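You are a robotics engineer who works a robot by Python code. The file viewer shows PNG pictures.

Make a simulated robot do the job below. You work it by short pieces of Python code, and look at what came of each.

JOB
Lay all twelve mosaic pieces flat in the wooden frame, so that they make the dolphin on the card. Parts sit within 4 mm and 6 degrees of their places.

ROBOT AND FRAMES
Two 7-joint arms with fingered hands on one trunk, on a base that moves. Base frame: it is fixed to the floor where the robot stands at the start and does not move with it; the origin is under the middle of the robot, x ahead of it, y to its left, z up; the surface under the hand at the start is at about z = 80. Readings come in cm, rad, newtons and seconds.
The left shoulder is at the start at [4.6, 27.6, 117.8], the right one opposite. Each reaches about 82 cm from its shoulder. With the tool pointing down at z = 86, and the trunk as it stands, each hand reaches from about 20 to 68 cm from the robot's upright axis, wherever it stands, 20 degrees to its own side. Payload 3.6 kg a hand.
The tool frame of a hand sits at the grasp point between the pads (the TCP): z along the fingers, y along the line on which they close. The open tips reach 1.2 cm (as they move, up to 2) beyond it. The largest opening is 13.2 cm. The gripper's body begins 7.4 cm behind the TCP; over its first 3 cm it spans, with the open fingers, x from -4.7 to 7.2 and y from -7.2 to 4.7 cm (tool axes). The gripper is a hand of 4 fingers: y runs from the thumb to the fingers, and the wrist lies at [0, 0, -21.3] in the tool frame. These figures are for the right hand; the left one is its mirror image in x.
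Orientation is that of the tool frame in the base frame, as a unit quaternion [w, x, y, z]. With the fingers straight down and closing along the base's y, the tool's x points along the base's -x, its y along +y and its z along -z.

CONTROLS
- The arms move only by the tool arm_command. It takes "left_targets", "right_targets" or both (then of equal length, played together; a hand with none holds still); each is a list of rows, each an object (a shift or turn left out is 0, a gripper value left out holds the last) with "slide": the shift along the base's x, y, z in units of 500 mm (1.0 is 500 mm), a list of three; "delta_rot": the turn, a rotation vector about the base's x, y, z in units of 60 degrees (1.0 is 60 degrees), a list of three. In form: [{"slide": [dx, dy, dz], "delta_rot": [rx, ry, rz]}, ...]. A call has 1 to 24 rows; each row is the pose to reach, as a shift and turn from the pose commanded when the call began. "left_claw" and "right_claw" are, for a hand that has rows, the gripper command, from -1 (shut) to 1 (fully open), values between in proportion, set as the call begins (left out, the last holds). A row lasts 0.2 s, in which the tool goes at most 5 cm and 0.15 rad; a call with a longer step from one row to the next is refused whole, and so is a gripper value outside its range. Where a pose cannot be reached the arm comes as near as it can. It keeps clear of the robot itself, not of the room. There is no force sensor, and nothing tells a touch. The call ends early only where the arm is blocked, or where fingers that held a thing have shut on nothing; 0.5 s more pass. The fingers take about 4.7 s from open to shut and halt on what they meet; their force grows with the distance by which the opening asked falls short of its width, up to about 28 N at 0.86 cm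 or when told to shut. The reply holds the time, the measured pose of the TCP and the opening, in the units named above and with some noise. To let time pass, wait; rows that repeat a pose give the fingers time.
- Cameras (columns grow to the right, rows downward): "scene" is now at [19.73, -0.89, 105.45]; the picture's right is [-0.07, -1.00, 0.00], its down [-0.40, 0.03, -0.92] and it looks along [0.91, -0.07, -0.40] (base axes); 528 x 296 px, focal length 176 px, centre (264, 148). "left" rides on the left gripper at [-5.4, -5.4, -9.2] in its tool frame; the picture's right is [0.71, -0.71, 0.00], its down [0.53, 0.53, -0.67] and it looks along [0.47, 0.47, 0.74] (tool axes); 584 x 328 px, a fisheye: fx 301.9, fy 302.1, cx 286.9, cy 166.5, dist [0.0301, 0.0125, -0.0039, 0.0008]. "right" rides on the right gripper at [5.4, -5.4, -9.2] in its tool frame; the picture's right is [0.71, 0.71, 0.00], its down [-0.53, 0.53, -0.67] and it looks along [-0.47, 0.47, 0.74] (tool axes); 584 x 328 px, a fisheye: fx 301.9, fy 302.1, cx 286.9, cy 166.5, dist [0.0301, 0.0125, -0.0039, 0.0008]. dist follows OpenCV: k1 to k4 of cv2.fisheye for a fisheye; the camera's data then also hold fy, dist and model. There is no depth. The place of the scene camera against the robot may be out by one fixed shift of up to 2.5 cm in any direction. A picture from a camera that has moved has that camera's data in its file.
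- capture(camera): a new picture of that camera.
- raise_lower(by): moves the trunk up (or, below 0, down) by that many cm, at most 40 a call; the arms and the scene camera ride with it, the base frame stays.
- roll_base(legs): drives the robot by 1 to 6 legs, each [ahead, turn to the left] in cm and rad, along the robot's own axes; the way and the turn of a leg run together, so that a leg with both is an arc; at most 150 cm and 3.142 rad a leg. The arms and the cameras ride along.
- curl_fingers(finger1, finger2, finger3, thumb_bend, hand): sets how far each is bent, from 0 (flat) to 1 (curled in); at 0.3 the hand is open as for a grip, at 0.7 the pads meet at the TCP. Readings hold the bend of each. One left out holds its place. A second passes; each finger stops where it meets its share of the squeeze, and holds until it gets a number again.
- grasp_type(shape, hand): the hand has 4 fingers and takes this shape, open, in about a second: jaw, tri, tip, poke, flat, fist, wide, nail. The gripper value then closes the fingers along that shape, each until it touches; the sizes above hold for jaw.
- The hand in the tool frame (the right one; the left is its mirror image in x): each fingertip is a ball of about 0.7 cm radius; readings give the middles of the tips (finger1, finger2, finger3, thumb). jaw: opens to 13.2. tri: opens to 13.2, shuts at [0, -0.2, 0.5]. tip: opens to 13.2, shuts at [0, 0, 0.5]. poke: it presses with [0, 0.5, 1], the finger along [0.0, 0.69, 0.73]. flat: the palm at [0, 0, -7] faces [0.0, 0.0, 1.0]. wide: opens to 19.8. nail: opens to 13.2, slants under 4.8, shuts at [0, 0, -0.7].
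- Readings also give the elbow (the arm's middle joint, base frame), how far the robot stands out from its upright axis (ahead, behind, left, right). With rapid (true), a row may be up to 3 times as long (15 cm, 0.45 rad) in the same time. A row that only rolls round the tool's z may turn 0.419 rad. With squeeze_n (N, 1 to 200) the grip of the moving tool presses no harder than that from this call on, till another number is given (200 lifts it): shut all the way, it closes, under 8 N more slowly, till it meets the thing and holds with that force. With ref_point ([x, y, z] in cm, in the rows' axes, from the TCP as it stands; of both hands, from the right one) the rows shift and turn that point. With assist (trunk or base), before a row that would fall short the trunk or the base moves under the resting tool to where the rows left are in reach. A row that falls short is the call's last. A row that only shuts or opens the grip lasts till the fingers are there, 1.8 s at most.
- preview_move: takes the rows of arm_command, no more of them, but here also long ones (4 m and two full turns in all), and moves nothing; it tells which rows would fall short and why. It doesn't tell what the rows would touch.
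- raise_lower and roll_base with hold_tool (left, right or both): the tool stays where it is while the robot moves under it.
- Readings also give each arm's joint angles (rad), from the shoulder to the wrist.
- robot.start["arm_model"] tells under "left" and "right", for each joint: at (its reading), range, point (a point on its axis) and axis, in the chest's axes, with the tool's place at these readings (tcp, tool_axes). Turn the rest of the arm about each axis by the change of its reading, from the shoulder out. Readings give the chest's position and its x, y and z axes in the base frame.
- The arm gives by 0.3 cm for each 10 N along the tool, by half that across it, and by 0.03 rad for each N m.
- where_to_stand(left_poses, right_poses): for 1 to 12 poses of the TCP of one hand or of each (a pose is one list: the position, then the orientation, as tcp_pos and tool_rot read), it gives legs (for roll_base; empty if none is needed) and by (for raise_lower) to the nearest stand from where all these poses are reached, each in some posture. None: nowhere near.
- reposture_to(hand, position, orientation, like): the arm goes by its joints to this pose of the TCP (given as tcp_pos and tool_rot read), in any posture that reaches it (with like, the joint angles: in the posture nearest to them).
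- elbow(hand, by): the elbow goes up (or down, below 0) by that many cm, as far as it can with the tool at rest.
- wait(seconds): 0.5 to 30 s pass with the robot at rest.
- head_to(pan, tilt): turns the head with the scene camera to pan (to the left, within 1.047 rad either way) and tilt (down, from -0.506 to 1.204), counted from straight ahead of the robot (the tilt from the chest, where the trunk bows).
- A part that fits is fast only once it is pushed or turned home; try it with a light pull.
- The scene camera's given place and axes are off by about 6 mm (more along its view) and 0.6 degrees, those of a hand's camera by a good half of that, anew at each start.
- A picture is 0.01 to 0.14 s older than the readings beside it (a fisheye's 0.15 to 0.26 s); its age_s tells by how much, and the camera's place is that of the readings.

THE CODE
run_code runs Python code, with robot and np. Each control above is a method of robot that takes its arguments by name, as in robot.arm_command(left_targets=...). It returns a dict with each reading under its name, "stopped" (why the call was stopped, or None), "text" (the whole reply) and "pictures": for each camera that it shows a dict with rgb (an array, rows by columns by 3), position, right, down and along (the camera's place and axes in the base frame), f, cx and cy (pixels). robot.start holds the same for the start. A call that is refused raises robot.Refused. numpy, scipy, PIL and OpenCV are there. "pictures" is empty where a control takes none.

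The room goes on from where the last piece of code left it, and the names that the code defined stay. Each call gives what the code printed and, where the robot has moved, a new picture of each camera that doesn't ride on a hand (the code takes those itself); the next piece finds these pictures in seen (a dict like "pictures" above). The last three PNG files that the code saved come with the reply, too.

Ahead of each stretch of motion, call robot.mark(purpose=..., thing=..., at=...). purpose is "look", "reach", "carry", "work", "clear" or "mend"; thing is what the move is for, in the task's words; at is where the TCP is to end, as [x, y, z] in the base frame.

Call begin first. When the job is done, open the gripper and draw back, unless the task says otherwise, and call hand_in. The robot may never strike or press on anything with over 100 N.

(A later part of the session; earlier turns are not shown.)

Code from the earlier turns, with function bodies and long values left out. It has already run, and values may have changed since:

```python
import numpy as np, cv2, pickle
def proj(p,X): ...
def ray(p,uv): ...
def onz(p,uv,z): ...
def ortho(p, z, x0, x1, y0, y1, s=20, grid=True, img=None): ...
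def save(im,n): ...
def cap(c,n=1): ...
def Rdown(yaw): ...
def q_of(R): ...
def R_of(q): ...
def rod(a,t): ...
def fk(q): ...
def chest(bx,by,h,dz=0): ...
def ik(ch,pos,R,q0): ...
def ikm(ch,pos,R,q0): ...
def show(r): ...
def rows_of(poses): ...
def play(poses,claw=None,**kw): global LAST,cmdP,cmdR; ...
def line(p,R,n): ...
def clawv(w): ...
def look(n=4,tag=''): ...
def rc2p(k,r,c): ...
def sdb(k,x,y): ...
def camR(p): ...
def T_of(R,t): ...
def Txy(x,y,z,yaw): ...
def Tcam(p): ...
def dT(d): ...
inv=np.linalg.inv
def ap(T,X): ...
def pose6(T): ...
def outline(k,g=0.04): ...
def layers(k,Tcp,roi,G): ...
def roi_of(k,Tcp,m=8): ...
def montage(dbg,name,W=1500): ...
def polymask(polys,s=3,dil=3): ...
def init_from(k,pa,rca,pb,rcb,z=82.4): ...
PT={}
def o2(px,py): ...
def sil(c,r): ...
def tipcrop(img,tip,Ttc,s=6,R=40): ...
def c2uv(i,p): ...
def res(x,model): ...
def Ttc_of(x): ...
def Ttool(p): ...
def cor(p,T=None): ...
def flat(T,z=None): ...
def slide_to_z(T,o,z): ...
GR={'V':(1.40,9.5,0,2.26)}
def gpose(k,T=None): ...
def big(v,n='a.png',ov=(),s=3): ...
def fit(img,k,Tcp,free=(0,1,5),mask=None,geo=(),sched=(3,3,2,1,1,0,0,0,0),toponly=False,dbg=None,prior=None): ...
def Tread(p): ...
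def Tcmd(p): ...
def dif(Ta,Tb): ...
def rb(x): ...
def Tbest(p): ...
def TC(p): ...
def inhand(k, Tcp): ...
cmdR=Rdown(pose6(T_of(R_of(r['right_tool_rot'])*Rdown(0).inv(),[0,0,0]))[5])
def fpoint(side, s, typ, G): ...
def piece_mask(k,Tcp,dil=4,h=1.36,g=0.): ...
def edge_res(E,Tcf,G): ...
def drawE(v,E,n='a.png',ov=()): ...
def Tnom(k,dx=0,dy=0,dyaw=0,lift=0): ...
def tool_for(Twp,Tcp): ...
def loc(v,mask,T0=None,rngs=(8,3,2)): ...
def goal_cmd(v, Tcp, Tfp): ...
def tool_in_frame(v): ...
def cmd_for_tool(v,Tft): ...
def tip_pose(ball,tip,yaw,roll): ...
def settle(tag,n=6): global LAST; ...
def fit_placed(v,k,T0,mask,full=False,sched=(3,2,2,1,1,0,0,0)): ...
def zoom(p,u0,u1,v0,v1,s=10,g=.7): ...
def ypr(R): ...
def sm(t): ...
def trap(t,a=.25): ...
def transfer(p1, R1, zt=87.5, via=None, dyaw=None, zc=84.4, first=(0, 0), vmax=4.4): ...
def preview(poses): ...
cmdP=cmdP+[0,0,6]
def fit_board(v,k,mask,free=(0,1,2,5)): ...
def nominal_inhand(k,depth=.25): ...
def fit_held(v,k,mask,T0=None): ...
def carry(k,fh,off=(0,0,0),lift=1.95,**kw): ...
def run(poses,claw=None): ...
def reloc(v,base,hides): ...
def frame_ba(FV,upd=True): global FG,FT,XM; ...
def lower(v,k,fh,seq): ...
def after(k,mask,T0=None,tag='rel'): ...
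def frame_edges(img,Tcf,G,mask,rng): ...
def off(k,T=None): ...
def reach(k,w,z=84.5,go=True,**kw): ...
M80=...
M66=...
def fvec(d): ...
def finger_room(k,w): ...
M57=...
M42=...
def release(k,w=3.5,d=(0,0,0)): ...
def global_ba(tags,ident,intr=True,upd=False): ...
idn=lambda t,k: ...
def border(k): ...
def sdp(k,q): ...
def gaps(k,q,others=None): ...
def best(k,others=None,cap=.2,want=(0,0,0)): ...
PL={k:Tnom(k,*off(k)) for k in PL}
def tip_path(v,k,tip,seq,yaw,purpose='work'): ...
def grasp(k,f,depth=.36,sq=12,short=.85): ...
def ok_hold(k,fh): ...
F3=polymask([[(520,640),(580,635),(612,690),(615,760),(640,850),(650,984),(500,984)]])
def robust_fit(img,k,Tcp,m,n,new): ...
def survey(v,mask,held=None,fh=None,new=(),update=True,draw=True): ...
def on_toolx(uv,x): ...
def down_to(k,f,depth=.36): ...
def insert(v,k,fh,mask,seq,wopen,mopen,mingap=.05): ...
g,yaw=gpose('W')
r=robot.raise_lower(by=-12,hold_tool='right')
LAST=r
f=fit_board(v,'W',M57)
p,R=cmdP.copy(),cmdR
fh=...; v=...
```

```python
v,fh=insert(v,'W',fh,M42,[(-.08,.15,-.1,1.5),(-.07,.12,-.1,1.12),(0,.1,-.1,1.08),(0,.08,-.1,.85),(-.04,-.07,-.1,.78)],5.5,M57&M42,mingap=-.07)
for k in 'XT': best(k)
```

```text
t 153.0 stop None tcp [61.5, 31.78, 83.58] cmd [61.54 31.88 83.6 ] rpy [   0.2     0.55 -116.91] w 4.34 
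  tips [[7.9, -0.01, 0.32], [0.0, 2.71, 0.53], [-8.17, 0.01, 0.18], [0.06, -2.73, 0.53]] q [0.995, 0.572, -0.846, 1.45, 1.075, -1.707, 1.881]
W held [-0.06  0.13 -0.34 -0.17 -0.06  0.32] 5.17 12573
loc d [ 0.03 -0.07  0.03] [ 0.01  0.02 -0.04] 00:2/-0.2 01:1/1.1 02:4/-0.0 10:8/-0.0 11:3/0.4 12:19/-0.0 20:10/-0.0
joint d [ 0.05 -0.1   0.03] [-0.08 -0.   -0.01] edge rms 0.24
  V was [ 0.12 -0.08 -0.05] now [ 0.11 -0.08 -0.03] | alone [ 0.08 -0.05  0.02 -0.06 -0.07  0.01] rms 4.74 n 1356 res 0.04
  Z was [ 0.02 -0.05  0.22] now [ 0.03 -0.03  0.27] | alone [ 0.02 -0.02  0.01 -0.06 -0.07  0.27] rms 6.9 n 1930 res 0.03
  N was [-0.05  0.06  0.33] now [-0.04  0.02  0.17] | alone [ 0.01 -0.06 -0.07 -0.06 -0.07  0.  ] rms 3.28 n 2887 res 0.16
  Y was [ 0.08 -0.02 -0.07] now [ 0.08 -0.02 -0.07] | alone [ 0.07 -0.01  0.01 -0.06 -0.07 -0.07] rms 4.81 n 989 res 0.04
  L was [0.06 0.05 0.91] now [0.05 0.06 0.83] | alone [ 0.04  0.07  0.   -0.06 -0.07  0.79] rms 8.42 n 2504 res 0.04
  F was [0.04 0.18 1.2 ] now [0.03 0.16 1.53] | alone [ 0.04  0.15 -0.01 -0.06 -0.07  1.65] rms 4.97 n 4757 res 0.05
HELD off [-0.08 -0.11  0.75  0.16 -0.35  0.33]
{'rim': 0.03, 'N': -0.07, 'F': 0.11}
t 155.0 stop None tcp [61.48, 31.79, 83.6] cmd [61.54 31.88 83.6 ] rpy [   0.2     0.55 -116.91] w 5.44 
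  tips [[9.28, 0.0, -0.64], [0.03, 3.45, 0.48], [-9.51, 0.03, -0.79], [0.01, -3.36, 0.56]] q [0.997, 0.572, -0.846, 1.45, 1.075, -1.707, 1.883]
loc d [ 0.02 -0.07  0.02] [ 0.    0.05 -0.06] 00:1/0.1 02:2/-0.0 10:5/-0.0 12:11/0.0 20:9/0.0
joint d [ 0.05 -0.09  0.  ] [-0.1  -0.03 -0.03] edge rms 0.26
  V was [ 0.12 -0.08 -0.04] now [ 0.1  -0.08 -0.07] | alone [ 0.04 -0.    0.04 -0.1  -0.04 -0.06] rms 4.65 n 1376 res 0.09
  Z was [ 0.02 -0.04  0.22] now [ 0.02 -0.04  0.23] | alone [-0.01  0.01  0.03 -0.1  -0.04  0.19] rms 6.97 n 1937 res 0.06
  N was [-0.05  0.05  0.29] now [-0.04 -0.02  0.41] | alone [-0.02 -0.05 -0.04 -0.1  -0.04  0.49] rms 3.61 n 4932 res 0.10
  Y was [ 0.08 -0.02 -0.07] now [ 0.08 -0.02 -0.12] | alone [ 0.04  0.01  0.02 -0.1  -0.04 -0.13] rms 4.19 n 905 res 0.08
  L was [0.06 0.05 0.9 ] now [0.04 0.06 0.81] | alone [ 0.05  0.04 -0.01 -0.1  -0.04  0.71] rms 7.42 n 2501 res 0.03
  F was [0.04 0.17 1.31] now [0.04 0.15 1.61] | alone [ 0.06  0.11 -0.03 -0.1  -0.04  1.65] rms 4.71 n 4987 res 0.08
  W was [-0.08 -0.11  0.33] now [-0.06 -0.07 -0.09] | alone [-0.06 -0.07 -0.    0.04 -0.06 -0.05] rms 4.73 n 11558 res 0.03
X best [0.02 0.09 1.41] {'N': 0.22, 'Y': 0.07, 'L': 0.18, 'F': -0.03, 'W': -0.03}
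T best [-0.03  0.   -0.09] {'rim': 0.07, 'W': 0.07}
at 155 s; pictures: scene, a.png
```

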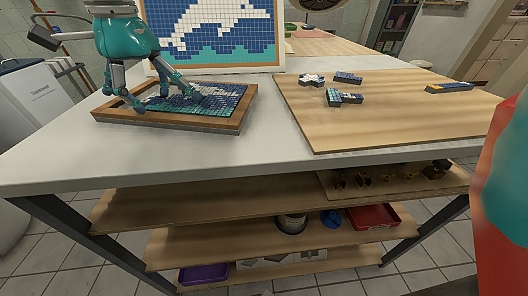

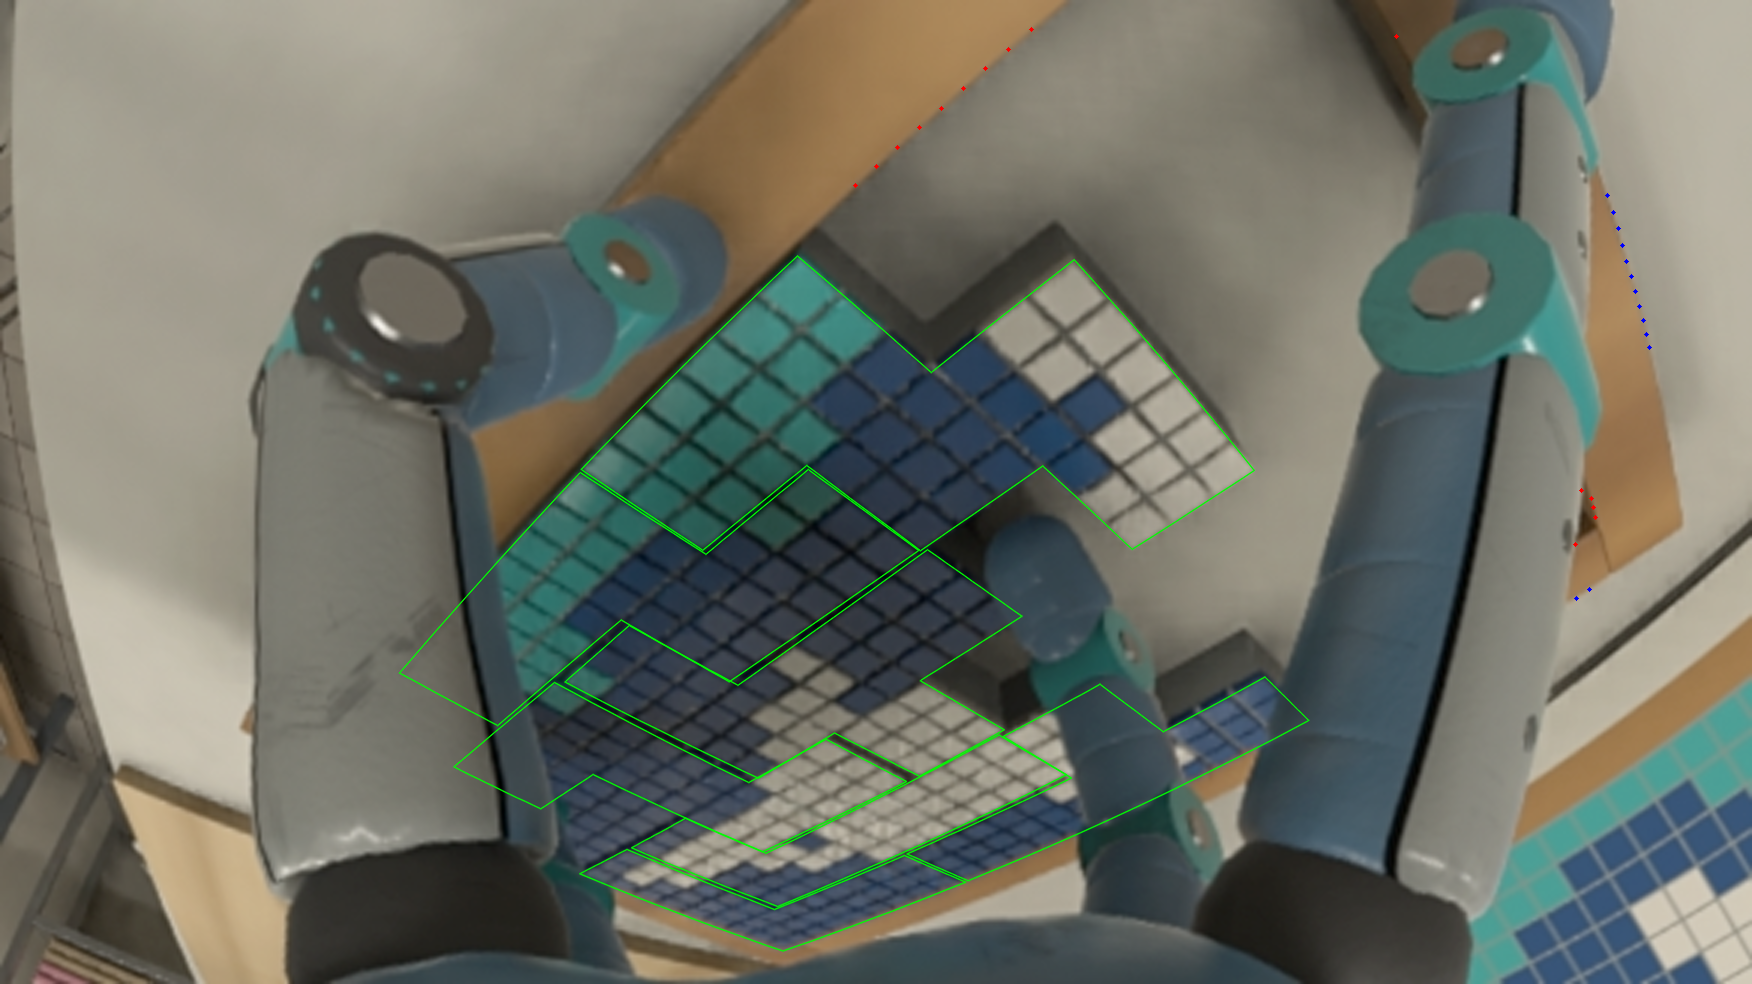

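```python
PL['N']=Tnom('N',-.04,-.03,.35)
tip=(0,3.45,.48); print(ap(tool_in_frame(v),tip))
tip_path(v,'F',tip,[(-1.35,3.6,.6,-3.5),(-1.2,3.45,.2,-6.5),(-1.2,3.05,.2,-6.5),(-1.2,2.82,.2,-6.5)],-90)
v=settle('Fpush'); PL['F']=Tnom('F',.02,-.12,.5); survey(v,M57&M42,new=['F']); print(ap(tool_in_frame(v),tip)); best('X')
```

```text
[-1.56  3.74  1.06]
t 156.6 stop None tcp [61.43, 30.68, 83.1] cmd [61.52 30.86 83.15] rpy [  -6.43    0.03 -117.11] w 5.45 
  tips [[9.35, -0.05, -0.71], [0.03, 3.45, 0.48], [-9.51, 0.03, -0.79], [0.01, -3.36, 0.56]] q [0.956, 0.597, -0.789, 1.419, 1.162, -1.689, 1.812]
loc d [ 0.08 -0.03  0.01] [ 0.03  0.08 -0.11] 00:5/-0.3 01:5/0.3 02:7/-0.0 10:10/0.1 11:6/-0.5 12:1/-0.3 20:5/0.0 22:7/-0.0
joint d [ 0.12 -0.06 -0.01] [-0.05 -0.03 -0.03] edge rms 0.32
  V was [ 0.11 -0.08 -0.05] now [ 0.11 -0.08 -0.03] | alone [ 0.07 -0.03  0.02 -0.09 -0.04  0.06] rms 5.03 n 625 res 0.07
  Z was [ 0.02 -0.04  0.22] now [ 0.02 -0.07  0.33] | alone [ 0.03 -0.1  -0.01 -0.09 -0.04  0.53] rms 5.62 n 2390 res 0.08
  N was [-0.04 -0.03  0.35] now [-0.04 -0.03  0.76] | alone [-0.02 -0.06 -0.03 -0.06  0.64  0.65] rms 5.34 n 6238 res 0.15
  Y was [ 0.08 -0.02 -0.07] now [ 0.09 -0.02 -0.08] | alone [ 0.08 -0.    0.01 -0.09 -0.04 -0.27] rms 5.92 n 603 res 0.04
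  L was [0.06 0.05 0.88] now [0.05 0.06 0.91] | alone [ 0.07  0.03 -0.02 -0.09 -0.04  0.83] rms 6.83 n 2977 res 0.03
  F was [ 0.02 -0.12  0.5 ] now [ 0.03 -0.19  0.82] | alone [ 0.05 -0.22 -0.03 -0.19 -0.14  0.77] rms 4.43 n 5959 res 0.07
  W was [-0.06 -0.07 -0.09] now [-0.07 -0.08 -0.09] | alone [-0.07 -0.07  0.01  0.07  0.06 -0.09] rms 5.18 n 13786 res 0.03
[-1.12  2.81  0.22]
X best [-0.05 -0.05  0.55] {'N': 0.15, 'Y': 0.08, 'L': 0.08, 'F': 0.09, 'W': 0.08}
at 157 s; pictures: scene, a.png
```

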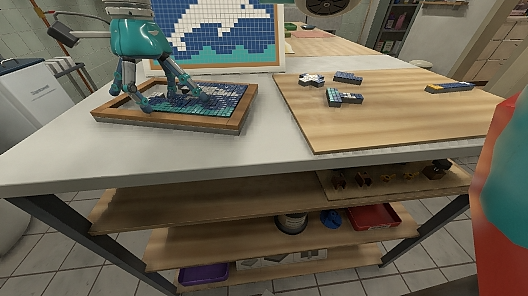

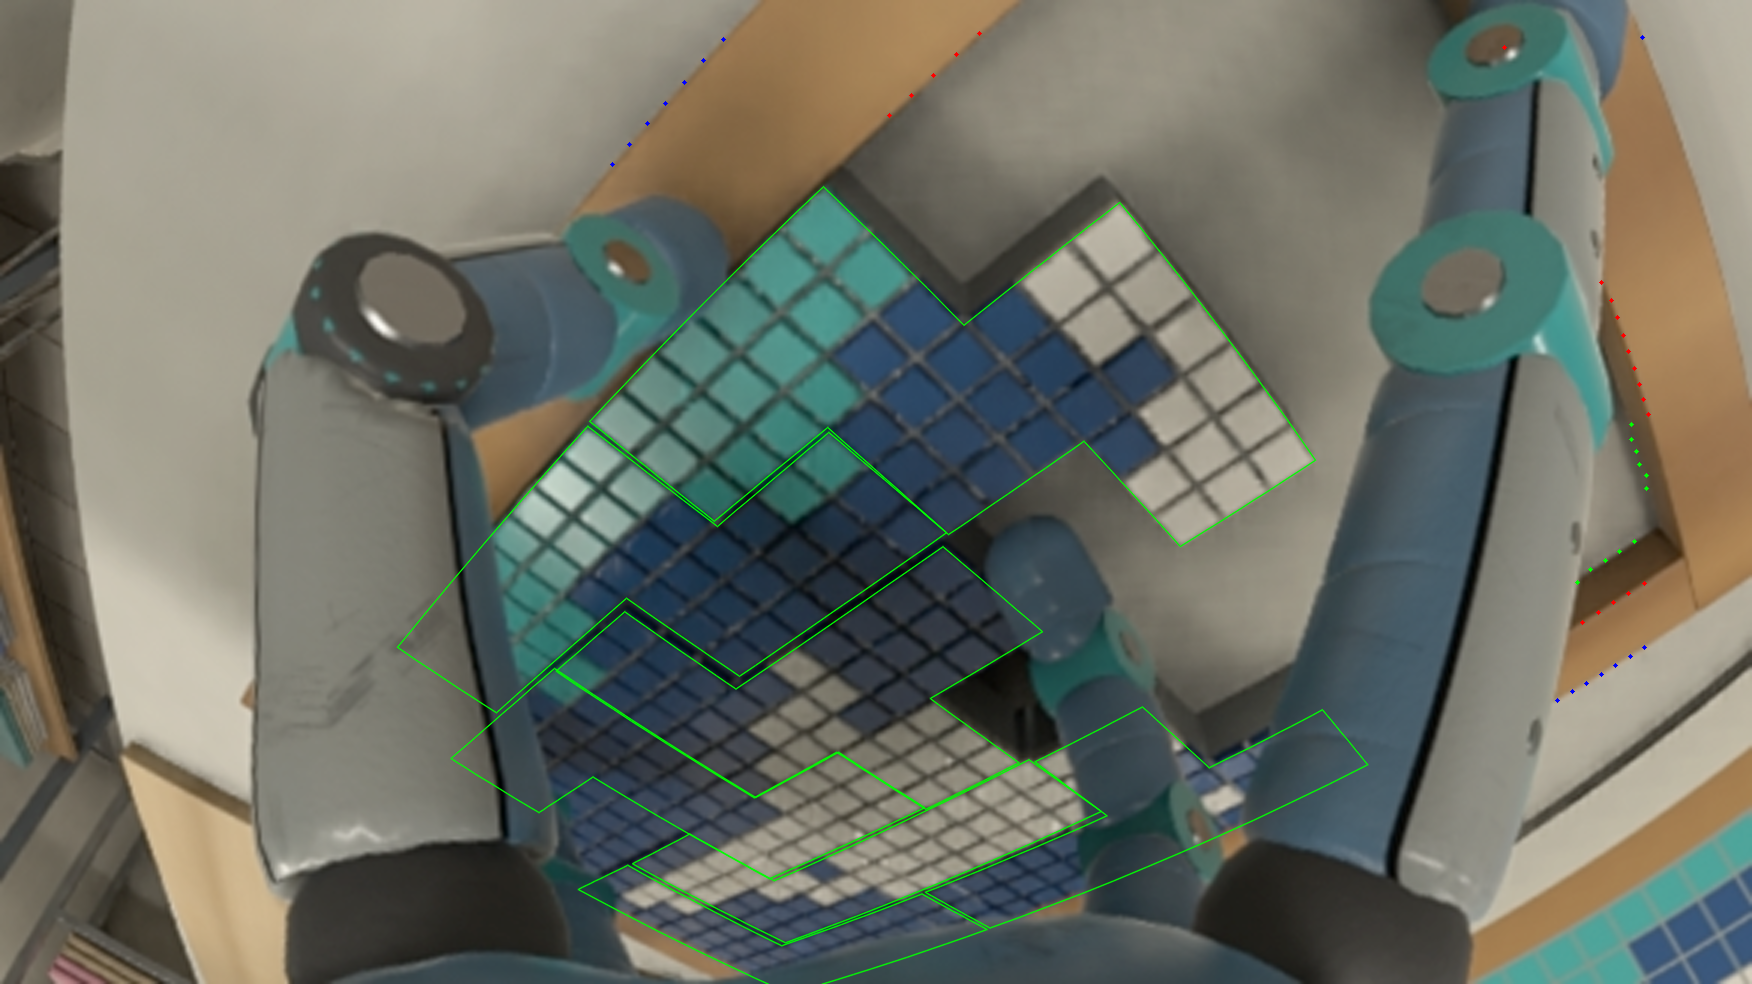

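```python
PL['Z']=Tnom('Z',.02,-.08,.35)
GR['X']=(2.5,3.5,0,7.08); finger_room('X',8)
v=reach('X',8.0,zt=86.5,first=fvec([0,.4,0])[:2])
f=fit_board(v,'X',M80)
big(v,ov=[(ap(f['T'],outline('X')),(255,0,0))])
```

```text
X {'f2': (1.26, 'P'), 'th': (4.25, 'I'), 'f3': (-0.67, 'T'), 'f1': (4.25, 'I')}
[66.2  -5.31 82.  ] -165.2731505892314
14 rows; preview: every row is in reach
right fingertips at the last pose, as now bent (base frame): [[75.1, -2.9, 83.1], [67.0, -8.6, 81.9], [56.9, -7.8, 83.2], [65.3, -2.0, 81.9]]
t 160.3 stop None tcp [66.17, -5.39, 84.56] cmd [66.2  -5.31 84.5 ] rpy [   0.01    0.11 -165.18] w 7.93 
  tips [[9.35, -0.05, -0.71], [0.04, 4.72, 0.49], [-9.51, 0.03, -0.79], [0.05, -4.56, 0.56]] q [0.187, 1.396, -0.283, 1.789, 1.375, -1.48, 2.161]
elbow [44.93, -24.9, 109.21]
X moved [-0.07 -0.03 -0.01 -0.   -0.   -0.18] inhand [ 0.08 -0.03 -2.52 -0.07 -0.09 -0.23] rms 7.32 n 15976
at 161 s; pictures: scene, a.png
```

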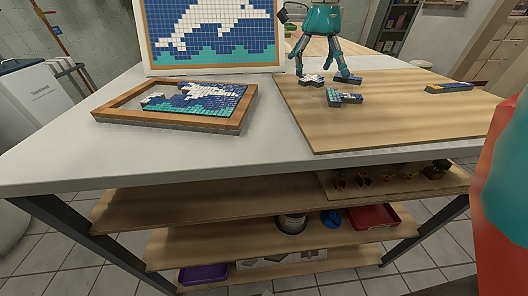

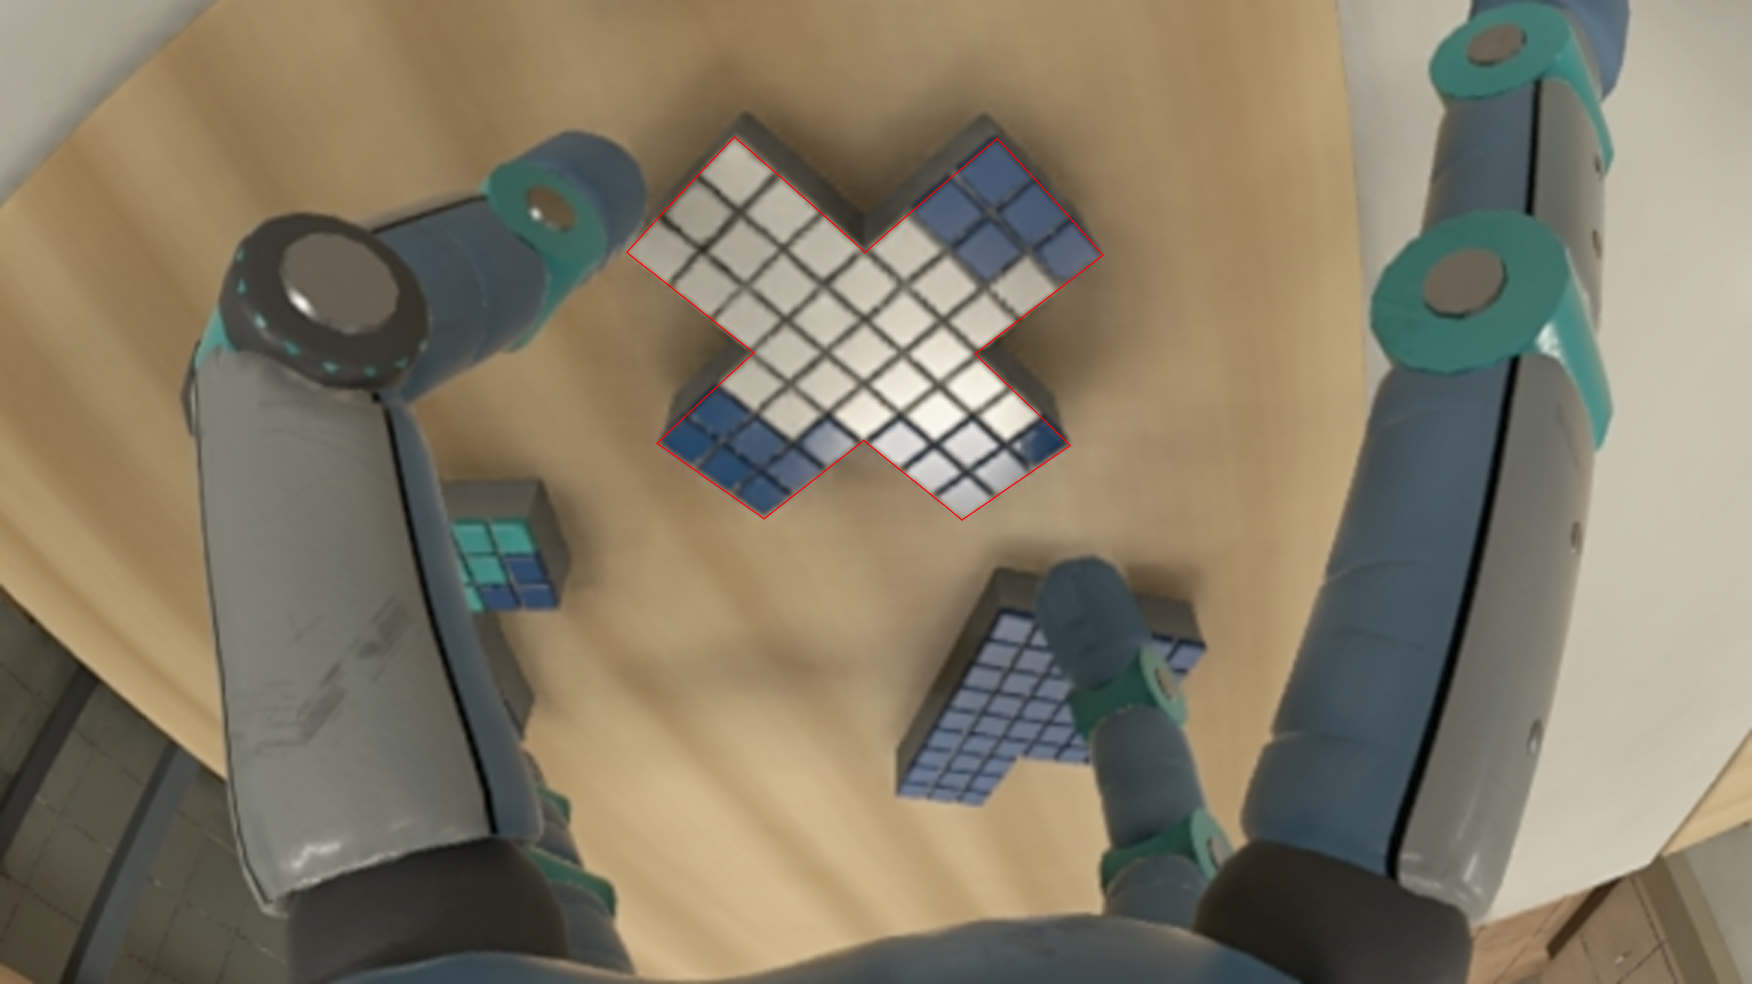

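```python
def pick_quick(k,f,mask,depth=.37):
    down_to(k,f,depth=depth); p,R=cmdP.copy(),cmdR
    play([(p,R)]*4+[(p+[0,0,z],R) for z in (.3,1.2,2.2)],claw=clawv(GR[k][3]-.85),squeeze_n=12)
    v=look(6,k+'grip'); fh=fit_held(v,k,mask); big(v,'b.png',ov=[(ap(fh['T'],outline(k)),(255,0,0))]); fh['rms']-=1.5
    return fh
fh=pick_quick('X',f,M66)
if ok_hold('X',fh):
    carry('X',fh,off=(-.05,-.05,.5),zt=86.5)
    v=settle('Xover'); fh=fit_held(v,'X',M66,fh['T']); survey(v,M66,'X',fh); qX=best('X'); print(LAST['right_elbow'])
```

```text
t 161.6 stop None tcp [65.98, -5.27, 82.39] cmd [66.09 -5.21 82.35] rpy [   0.13    0.1  -165.18] w 7.93 
  tips [[9.35, -0.05, -0.71], [0.04, 4.72, 0.49], [-9.51, 0.03, -0.79], [0.05, -4.56, 0.56]] q [0.178, 1.361, -0.311, 1.773, 1.333, -1.452, 2.157]
t 164.1 stop None tcp [65.95, -5.2, 84.59] cmd [66.09 -5.21 84.55] rpy [   0.14    0.21 -165.18] w 6.54 
  tips [[8.13, 0.03, 0.28], [0.03, 3.9, 0.52], [-7.59, 0.0, 0.43], [0.02, -3.89, 0.5]] q [0.18, 1.398, -0.278, 1.799, 1.375, -1.48, 2.169]
X held [-0.1   0.12 -0.33  0.08 -0.53 -0.19] 7.68 14511
21 rows; preview: every row is in reach
right fingertips at the last pose, as now bent (base frame): [[59.7, 32.4, 84.6], [68.7, 32.4, 84.3], [73.7, 25.4, 84.3], [65.2, 25.3, 84.2]]
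t 168.8 stop None tcp [67.01, 28.78, 84.78] cmd [66.99 28.79 84.68] rpy [  0.09   0.61 -26.24] w 6.54 
  tips [[8.13, 0.03, 0.28], [0.03, 3.9, 0.52], [-7.59, 0.0, 0.43], [0.02, -3.89, 0.5]] q [1.065, 0.674, -0.892, 1.312, 1.194, -1.637, 0.145]
X held [-0.11  0.11 -0.33 -0.24 -0.58 -0.24] 6.18 14513
loc d [-0.02 -0.    0.04] [-0.07 -0.04  0.03] 00:13/-0.1 01:11/0.3 02:35/-0.0 10:13/-0.1 11:15/0.1 12:11/-0.0 20:9/0.1 21:1/1.8 22:18/-0.0
joint d [-0.02 -0.    0.02] [-0.03 -0.1   0.06] edge rms 0.23
  V was [ 0.11 -0.08 -0.05] now [ 0.11 -0.08  0.07] | alone [ 0.15 -0.1  -0.04 -0.04  0.01  0.07] rms 4.06 n 4110 res 0.09
  Z was [ 0.02 -0.08  0.35] now [ 0.02 -0.07  0.45] | alone [ 0.05 -0.09 -0.03 -0.04  0.01  0.73] rms 4.8 n 2607 res 0.10
  N was [-0.04 -0.03  0.51] now [-0.04 -0.03  0.64] | alone [-0.02 -0.05  0.02 -0.04  0.01  1.  ] rms 7.38 n 2366 res 0.12
  Y was [ 0.08 -0.02 -0.07] now [ 0.09 -0.02  0.02] | alone [ 0.11 -0.01 -0.03 -0.04  0.01  0.04] rms 4.96 n 3044 res 0.09
  L was [0.05 0.05 0.89] now [0.07 0.06 0.89] | alone [ 0.08  0.05 -0.03 -0.02 -0.3   0.86] rms 4.87 n 5728 res 0.06
  F was [ 0.03 -0.19  0.82] now [ 0.02 -0.18  0.77] | alone [ 0.02 -0.18  0.02 -0.88  0.05  0.56] rms 4.43 n 8332 res 0.08
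  W was [-0.06 -0.07 -0.09] now [-0.07 -0.06 -0.12] | alone [-0.07 -0.03 -0.05  0.01 -0.15 -0.19] rms 9.71 n 7577 res 0.12
HELD off [-0.04 -0.11  1.92 -0.27 -0.05  0.41]
X best [-0.04 -0.04  0.55] {'N': 0.15, 'Y': 0.08, 'L': 0.08, 'F': 0.09, 'W': 0.08}
[55.48, 1.89, 105.35]
at 169 s; pictures: scene, b.png, a.png
```

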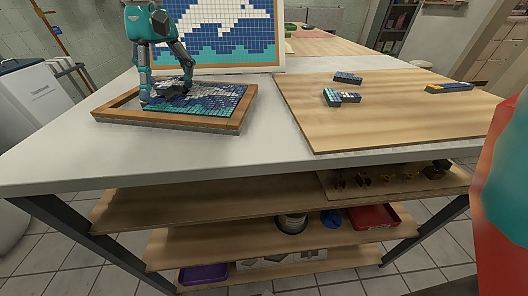

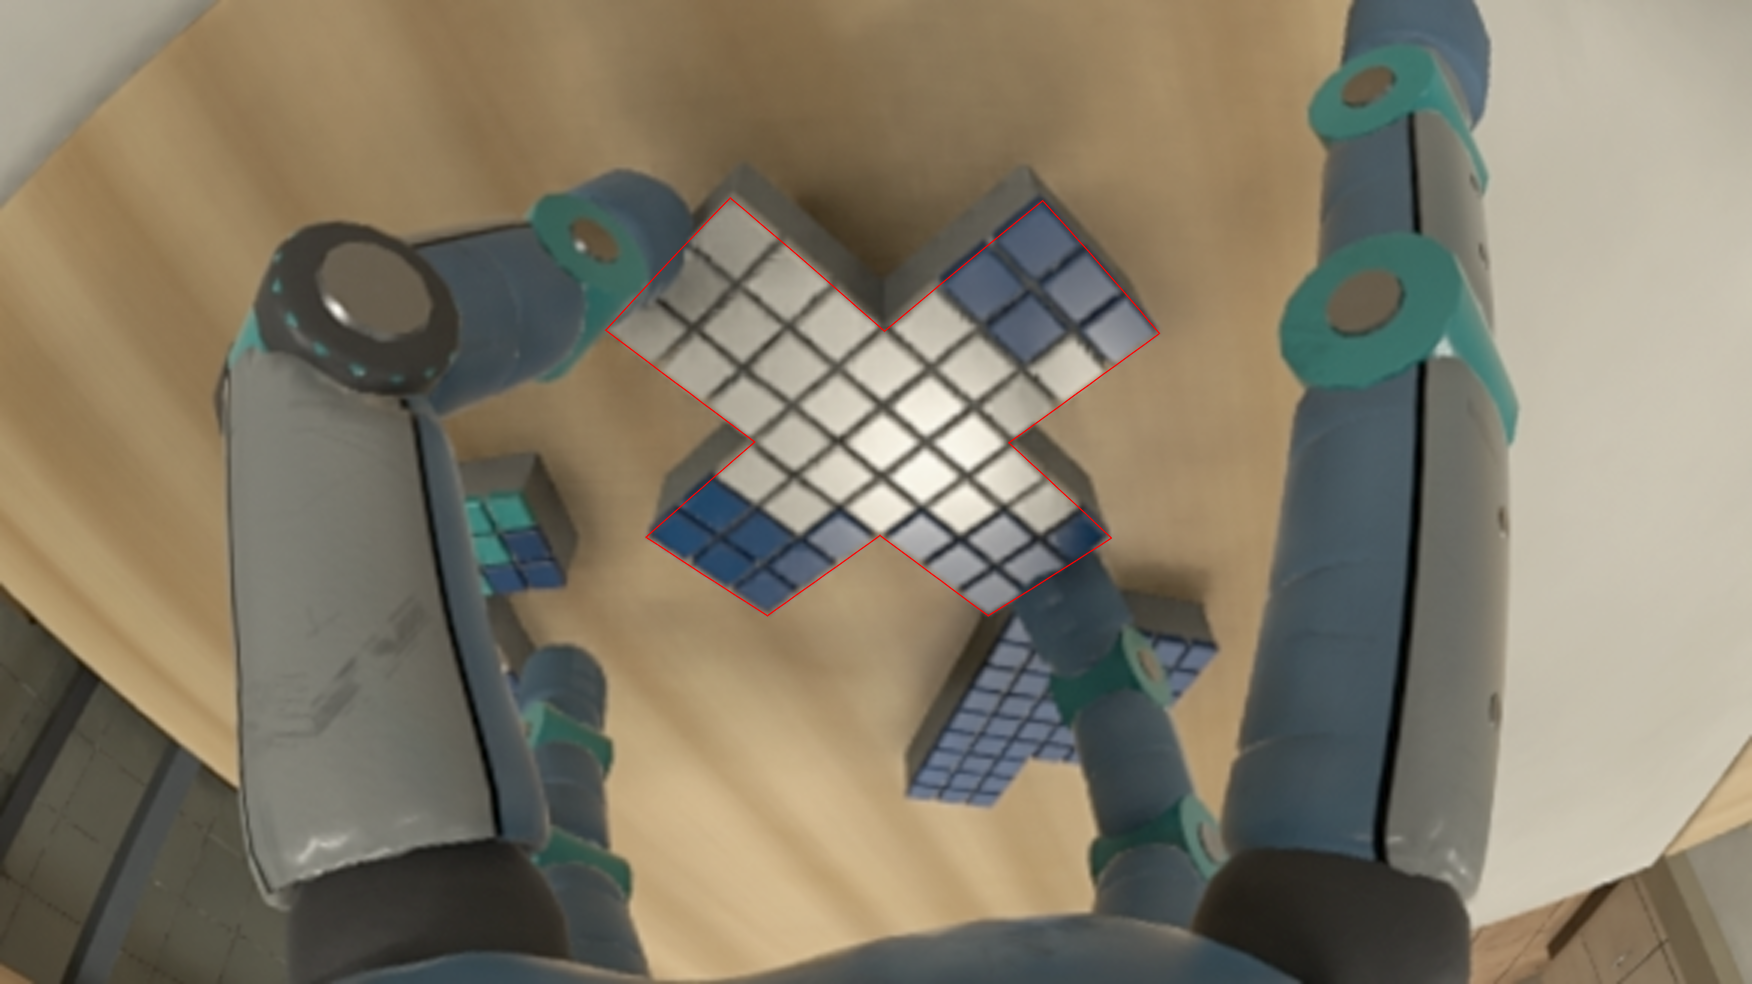

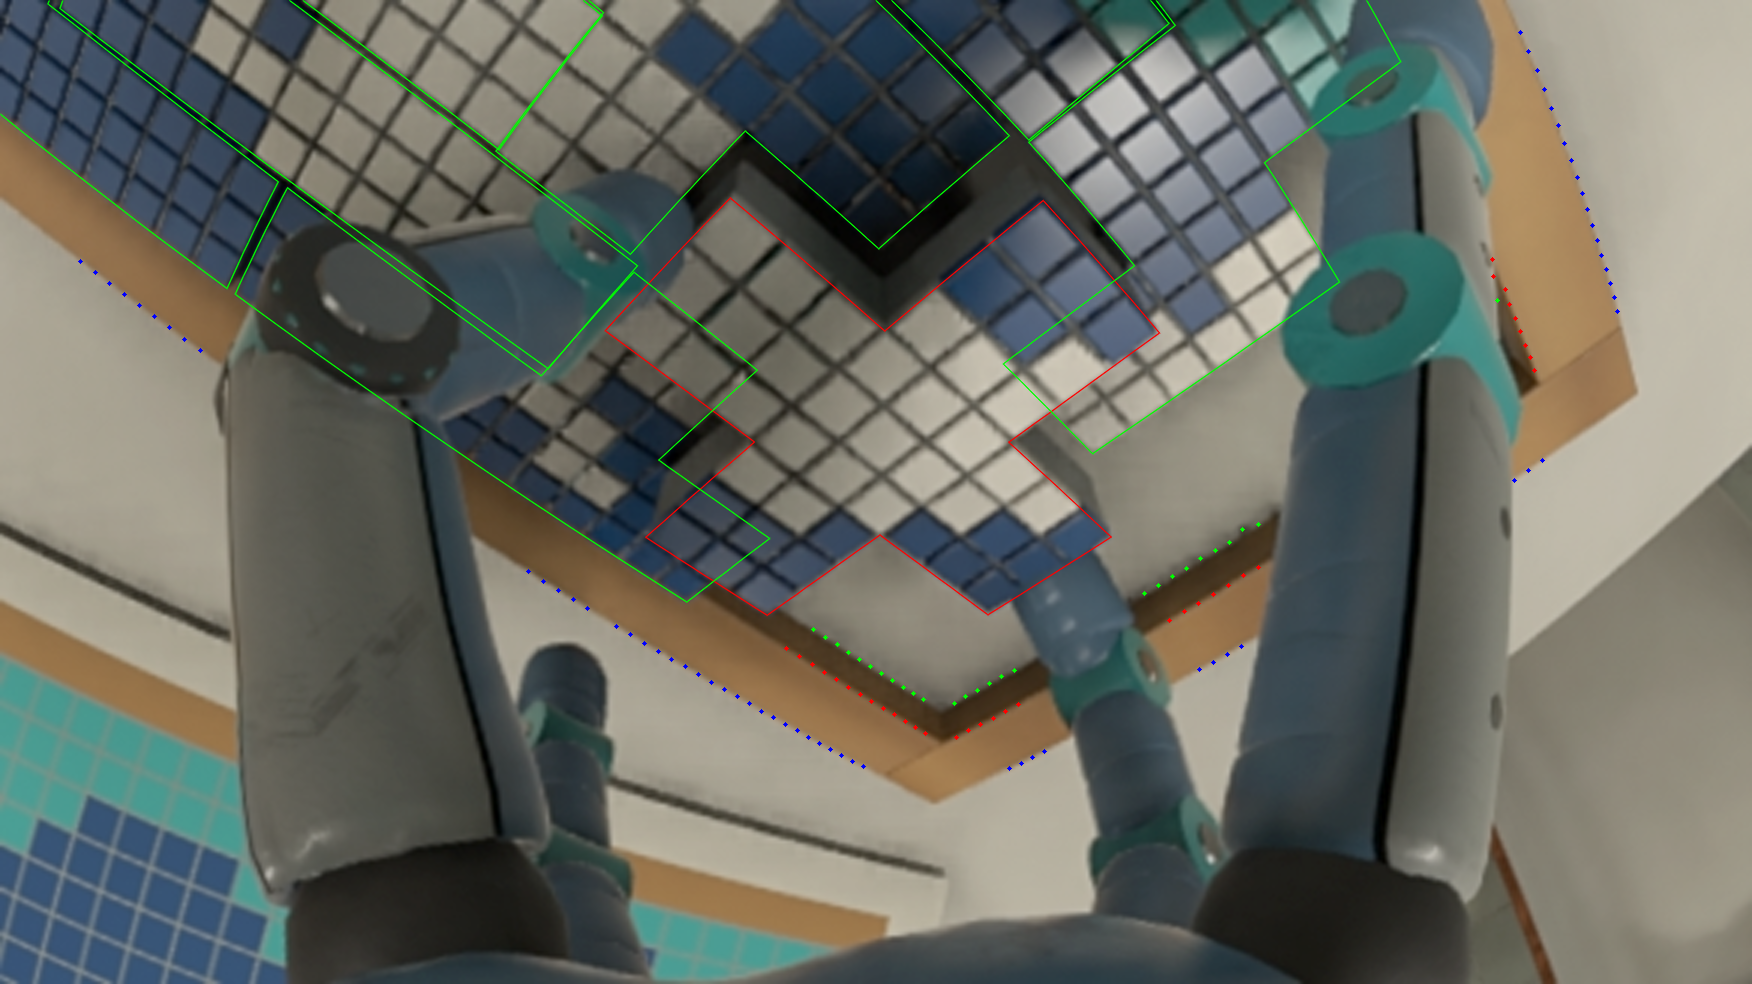

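```python
v,fh=insert(v,'X',fh,M66,[(-.04,-.04,.42,1.7),(-.04,-.04,.42,1.12)],7.8,M80&M66,mingap=.03)
print(PL)
```

```text
t 170.0 stop None tcp [66.97, 28.77, 83.91] cmd [67.02 28.85 83.88] rpy [  0.09   0.61 -26.24] w 6.54 
  tips [[8.13, 0.03, 0.28], [0.03, 3.9, 0.52], [-7.59, 0.0, 0.43], [0.02, -3.89, 0.5]] q [1.054, 0.665, -0.897, 1.3, 1.185, -1.623, 0.141]
X held [-0.11  0.11 -0.32 -0.26 -0.53 -0.24] 6.42 14515
loc d [-0.01 -0.02  0.05] [-0.07 -0.02 -0.05] 00:17/-0.1 01:13/0.3 02:28/-0.1 10:14/-0.1 11:13/0.1 12:11/-0.0 20:13/0.1 21:8/-0.5 22:19/-0.0
joint d [ 0.01 -0.01  0.02] [-0.01 -0.14  0.  ] edge rms 0.25
  V was [ 0.11 -0.08 -0.01] now [ 0.12 -0.07  0.05] | alone [ 0.17 -0.1  -0.06 -0.08  0.01 -0.01] rms 3.74 n 3777 res 0.11
  Z was [ 0.02 -0.08  0.37] now [ 0.03 -0.07  0.54] | alone [ 0.04 -0.08 -0.01 -0.08  0.01  0.74] rms 5.49 n 3222 res 0.09
  N was [-0.04 -0.03  0.53] now [-0.04 -0.02  0.62] | alone [-0.04  0.02 -0.12 -0.08  0.01  0.66] rms 6.94 n 2842 res 0.23
  Y was [ 0.09 -0.02 -0.05] now [ 0.09 -0.04  0.08] | alone [ 0.12 -0.03 -0.04 -0.08  0.01  0.1 ] rms 4.95 n 4084 res 0.13
  L was [0.06 0.06 0.89] now [0.07 0.06 0.89] | alone [0.05 0.07 0.02 0.31 0.   1.03] rms 5.24 n 6006 res 0.05
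  F was [ 0.02 -0.19  0.79] now [ 0.02 -0.19  0.71] | alone [ 0.02 -0.17 -0.   -1.47 -0.04  0.4 ] rms 4.78 n 8798 res 0.19
  W was [-0.07 -0.07 -0.1 ] now [-0.06 -0.06 -0.14] | alone [-0.07 -0.03 -0.05 -0.25 -0.53 -0.26] rms 9.93 n 7960 res 0.14
HELD off [-0.01 -0.06  1.14 -0.26  0.03  0.4 ]
{'N': 0.18, 'Y': 0.07, 'L': 0.07, 'F': 0.11, 'W': 0.1}
t 171.8 stop None tcp [66.98, 28.77, 83.96] cmd [67.02 28.85 83.88] rpy [  0.09   0.61 -26.24] w 7.75 
  tips [[9.31, 0.06, -0.69], [0.02, 4.55, 0.44], [-9.32, -0.01, -0.61], [-0.03, -4.61, 0.41]] q [1.056, 0.667, -0.897, 1.302, 1.183, -1.623, 0.141]
loc d [-0.    0.01  0.03] [-0.04 -0.06 -0.02] 00:17/-0.1 01:15/0.3 02:26/-0.1 10:16/0.0 11:17/0.1 12:9/-0.0 22:8/0.0
joint d [-0.01  0.01 -0.01] [ 0.01 -0.08  0.02] edge rms 0.22
  V was [ 0.12 -0.08  0.  ] now [ 0.12 -0.08  0.06] | alone [ 0.16 -0.1  -0.05 -0.03  0.04  0.04] rms 3.96 n 3694 res 0.10
  Z was [ 0.02 -0.08  0.41] now [ 0.03 -0.07  0.51] | alone [ 0.04 -0.08 -0.   -0.03  0.04  0.65] rms 5.24 n 3168 res 0.06
  N was [-0.04 -0.03  0.55] now [-0.04 -0.03  0.62] | alone [-0.03  0.01 -0.11 -0.03  0.04  0.74] rms 8.2 n 2819 res 0.20
  Y was [ 0.09 -0.02 -0.02] now [ 0.09 -0.04 -0.02] | alone [ 0.09 -0.04  0.01 -0.03  0.04 -0.02] rms 4.92 n 5404 res 0.01
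  L was [0.06 0.06 0.89] now [0.07 0.06 0.91] | alone [ 0.07  0.06 -0.   -0.03  0.04  0.91] rms 5.13 n 5390 res 0.01
  F was [ 0.02 -0.19  0.75] now [ 0.02 -0.19  0.68] | alone [ 0.03 -0.18 -0.06 -0.05 -1.78  0.46] rms 4.28 n 8510 res 0.15
  W was [-0.07 -0.06 -0.12] now [-0.07 -0.06 -0.19] | alone [-0.07 -0.04 -0.03 -0.36 -0.45 -0.3 ] rms 9.88 n 9289 res 0.11
  X was [-0.01 -0.06  0.4 ] now [ 0.09 -0.06 -0.52] | alone [ 0.09 -0.07  0.02 -0.28  0.11 -0.54] rms 6.01 n 12833 res 0.07
{'V': array([[ 1.  , -0.  ,  0.  ,  4.68],
       [ 0.  ,  1.  ,  0.  , -9.44],
       [ 0.  ,  0.  ,  1.  ,  0.4 ],
       [ 0.  ,  0.  ,  0.  ,  1.  ]]), 'U': array([[ 1.  , -0.01,  0.  , -3.62],
       [ 0.01,  1.  ,  0.  , -9.87],
       [ 0.  ,  0.  ,  1.  ,  0.4 ],
       [ 0.  ,  0.  ,  0.  ,  1.  ]]), 'Z': array([[ 1.  , -0.01,  0.  , -1.18],
       [ 0.01,  1.  ,  0.  , -6.08],
       [ 0.  ,  0.  ,  1.  ,  0.4 ],
       [ 0.  ,  0.  ,  0.  ,  1.  ]]), 'N': array([[ 1.  , -0.01,  0.  , -5.08],
       [ 0.01,  1.  ,  0.  , -2.19],
       [ 0.  ,  0.  ,  1.  ,  0.4 ],
       [ 0.  ,  0.  ,  0.  ,  1.  ]]), 'Y': array([[ 1.  ,  0.  ,  0.  ,  5.61],
       [-0.  ,  1.  , -0.  ,  0.21],
       [-0.  ,  0.  ,  1.  ,  0.4 ],
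       [ 0.  ,  0.  ,  0.  ,  1.  ]]), 'L': array([[ 1.  , -0.02,  0.  ,  3.18],
       [ 0.02,  1.  ,  0.  , -5.46],
       [ 0.  ,  0.  ,  1.  ,  0.4 ],
       [ 0.  ,  0.  ,  0.  ,  1.  ]]), 'F': array([[ 1.  , -0.01,  0.  , -1.18],
       [ 0.01,  1.  ,  0.  , -1.87],
       [ 0.  ,  0.  ,  1.  ,  0.4 ],
       [ 0.  ,  0.  ,  0.  ,  1.  ]]), 'W': array([[ 1.  ,  0.  ,  0.  , -4.15],
       [-0.  ,  1.  , -0.  ,  4.02],
       [-0.  ,  0.  ,  1.  ,  0.4 ],
       [ 0.  ,  0.  ,  0.  ,  1.  ]]), 'X': array([[ 1.  ,  0.01,  0.  ,  1.29],
       [-0.01,  1.  , -0.  ,  3.54],
       [-0.  ,  0.  ,  1.  ,  0.4 ],
       [ 0.  ,  0.  ,  0.  ,  1.  ]])}
at 172 s; pictures: scene, a.png
```

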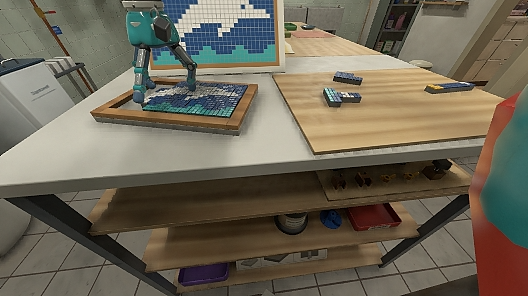

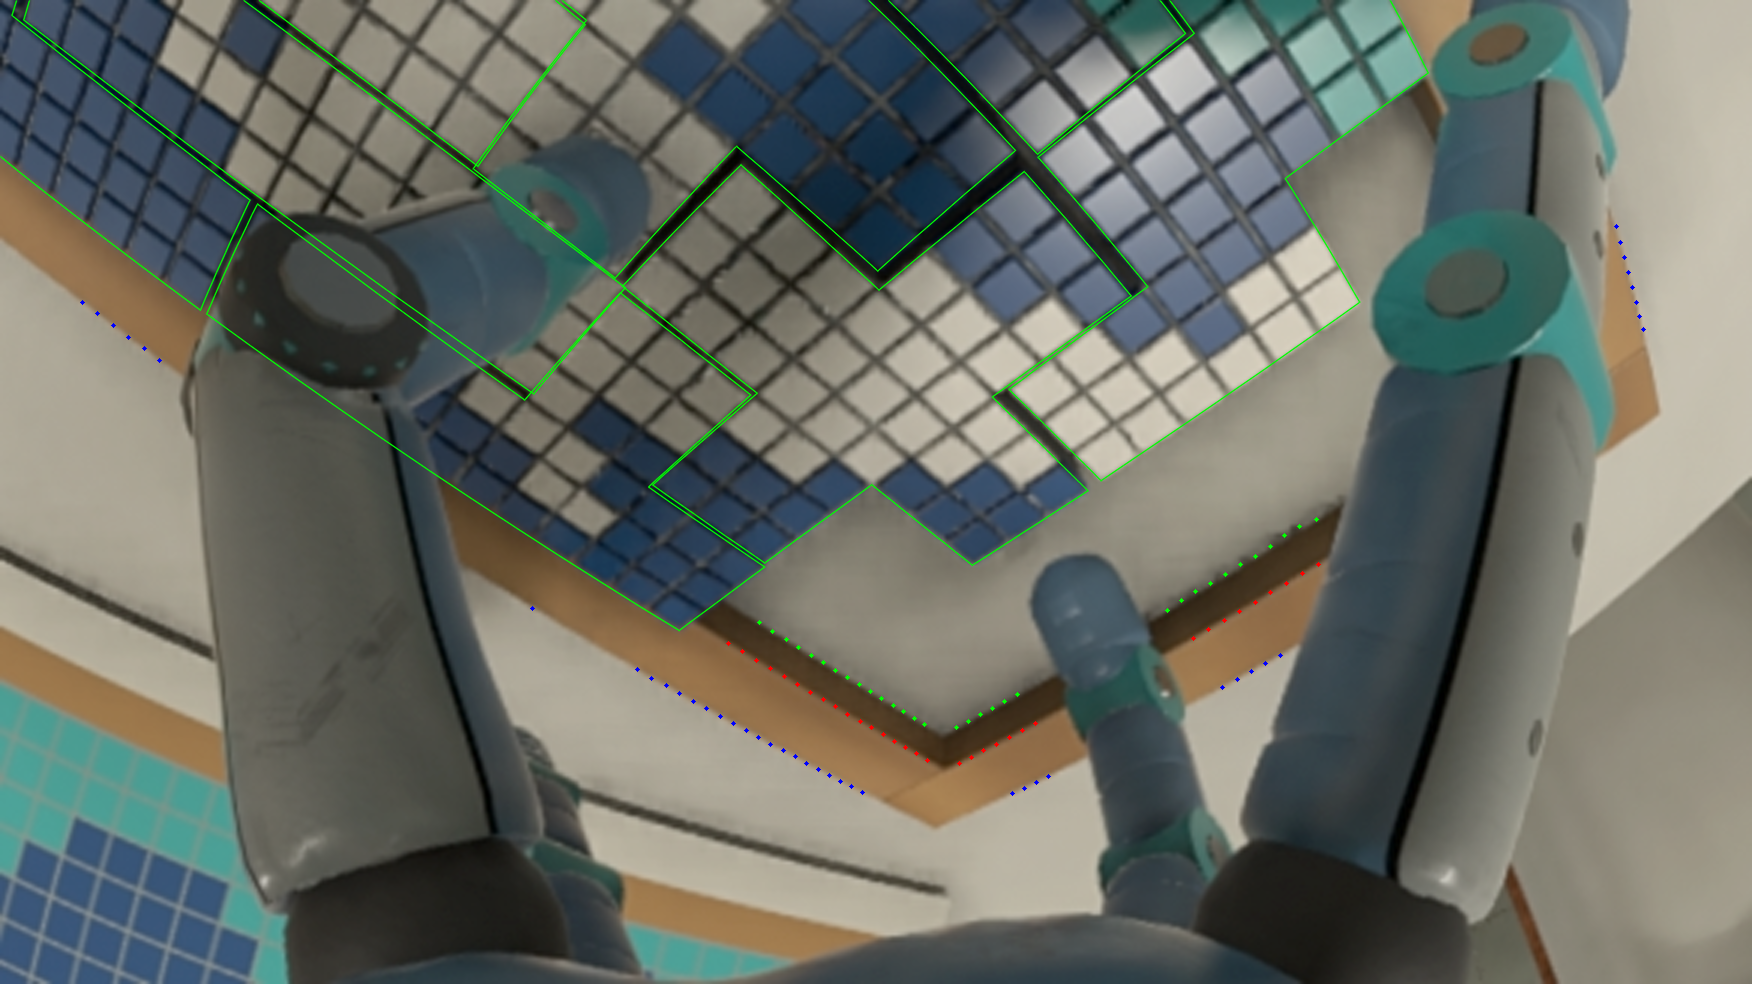

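```python
for k in 'TIP':
    print(k,best(k))
for k in PL: print(k,np.round(off(k),2))
print(GR)
print({k:(np.round(PT[k][:3,3],2)) for k in 'TIP'})
```

```text
T best [-0.03 -0.   -0.12] {'rim': 0.07, 'W': 0.07, 'X': 0.26}
T [-0.03 -0.   -0.12]
I best [-0.1 -0.1  0. ] {'rim': 0.2}
I [-0.1 -0.1  0. ]
P best [ 0.07 -0.01 -0.  ] {'rim': 0.04, 'Y': 0.12, 'W': 0.23, 'X': 0.04}
P [ 0.07 -0.01 -0.  ]
V [ 0.12 -0.08  0.02]
U [-0.02 -0.03  0.76]
Z [ 0.02 -0.08  0.43]
N [-0.04 -0.03  0.57]
Y [ 0.09 -0.03 -0.02]
L [0.06 0.06 0.9 ]
F [ 0.02 -0.19  0.72]
W [-0.07 -0.06 -0.15]
X [ 0.09 -0.06 -0.52]
{'V': (1.4, 9.5, 0, 2.26), 'U': (4.5, 9.5, 0, 2.3), 'Z': (3.5, 7.5, -90, 7.08), 'N': (5.0, 5.82, -90, 4.68), 'Y': (1.0, 4.83, -90, 4.68), 'L': (1.5, 7.3, -90, 2.28), 'F': (3.5, 5.5, 0, 7.08), 'W': (5.0, 3.37, -90, 4.68), 'X': (2.5, 3.5, 0, 7.08)}
{'T': array([54.78, -5.96, 82.  ]), 'I': array([ 51.45, -35.34,  82.  ]), 'P': array([ 64.88, -15.32,  82.  ])}
at 172 s; pictures: none, as the robot has not moved
```

```python
print(tool_in_frame(v))
tip=(0.02,4.55,.44)
print(ap(v['Tfc'],np.array([tip])))
```

```text
[[-1.   -0.01 -0.01  1.3 ]
 [-0.01  1.    0.    3.43]
 [ 0.01  0.   -1.    1.91]
 [ 0.    0.    0.    1.  ]]
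[[-0.93  0.97 13.49]]
at 172 s; pictures: none, as the robot has not moved
```

```python
print(ap(tool_in_frame(v),np.array([tip])))
tip_path(v,'X',tip,[(2.3,7.0,1.45,-2.5),(3.45,5.9,1.15,-5.5),(3.5,5.7,.5,-8),(3.45,5.7,.2,-8.7),(3.1,5.7,.2,-8.7),(2.87,5.7,.2,-8.7)],0.7)
v=settle('Xn'); print(ap(tool_in_frame(v),np.array([tip,(0,-4.61,.41)])))
survey(v,M80&M66,new=['X'])
for k in 'TP': best(k)
```

```text
[[1.22 7.98 1.47]]
t 174.0 stop None tcp [67.39, 26.11, 83.29] cmd [67.5  26.18 83.3 ] rpy [ -8.26   0.06 -26.43] w 7.81 
  tips [[9.63, -0.02, -0.96], [-0.06, 4.68, 0.54], [-9.32, -0.01, -0.61], [-0.03, -4.61, 0.41]] q [1.086, 0.648, -0.935, 1.196, 1.204, -1.723, 0.082]
Traceback (most recent call last):
  File "code84", line 3, in <module>
    v=settle('Xn'); print(ap(tool_in_frame(v),np.array([tip,(0,-4.61,.41)])))
                             ~~~~~~~~~~~~~^^^
  File "code29", line 2, in tool_in_frame
    def tool_in_frame(v): return v['Tfc']@inv(Ttc_of(XM))
                                 ~^^^^^^^
KeyError: 'Tfc'
at 174 s; pictures: scene
```

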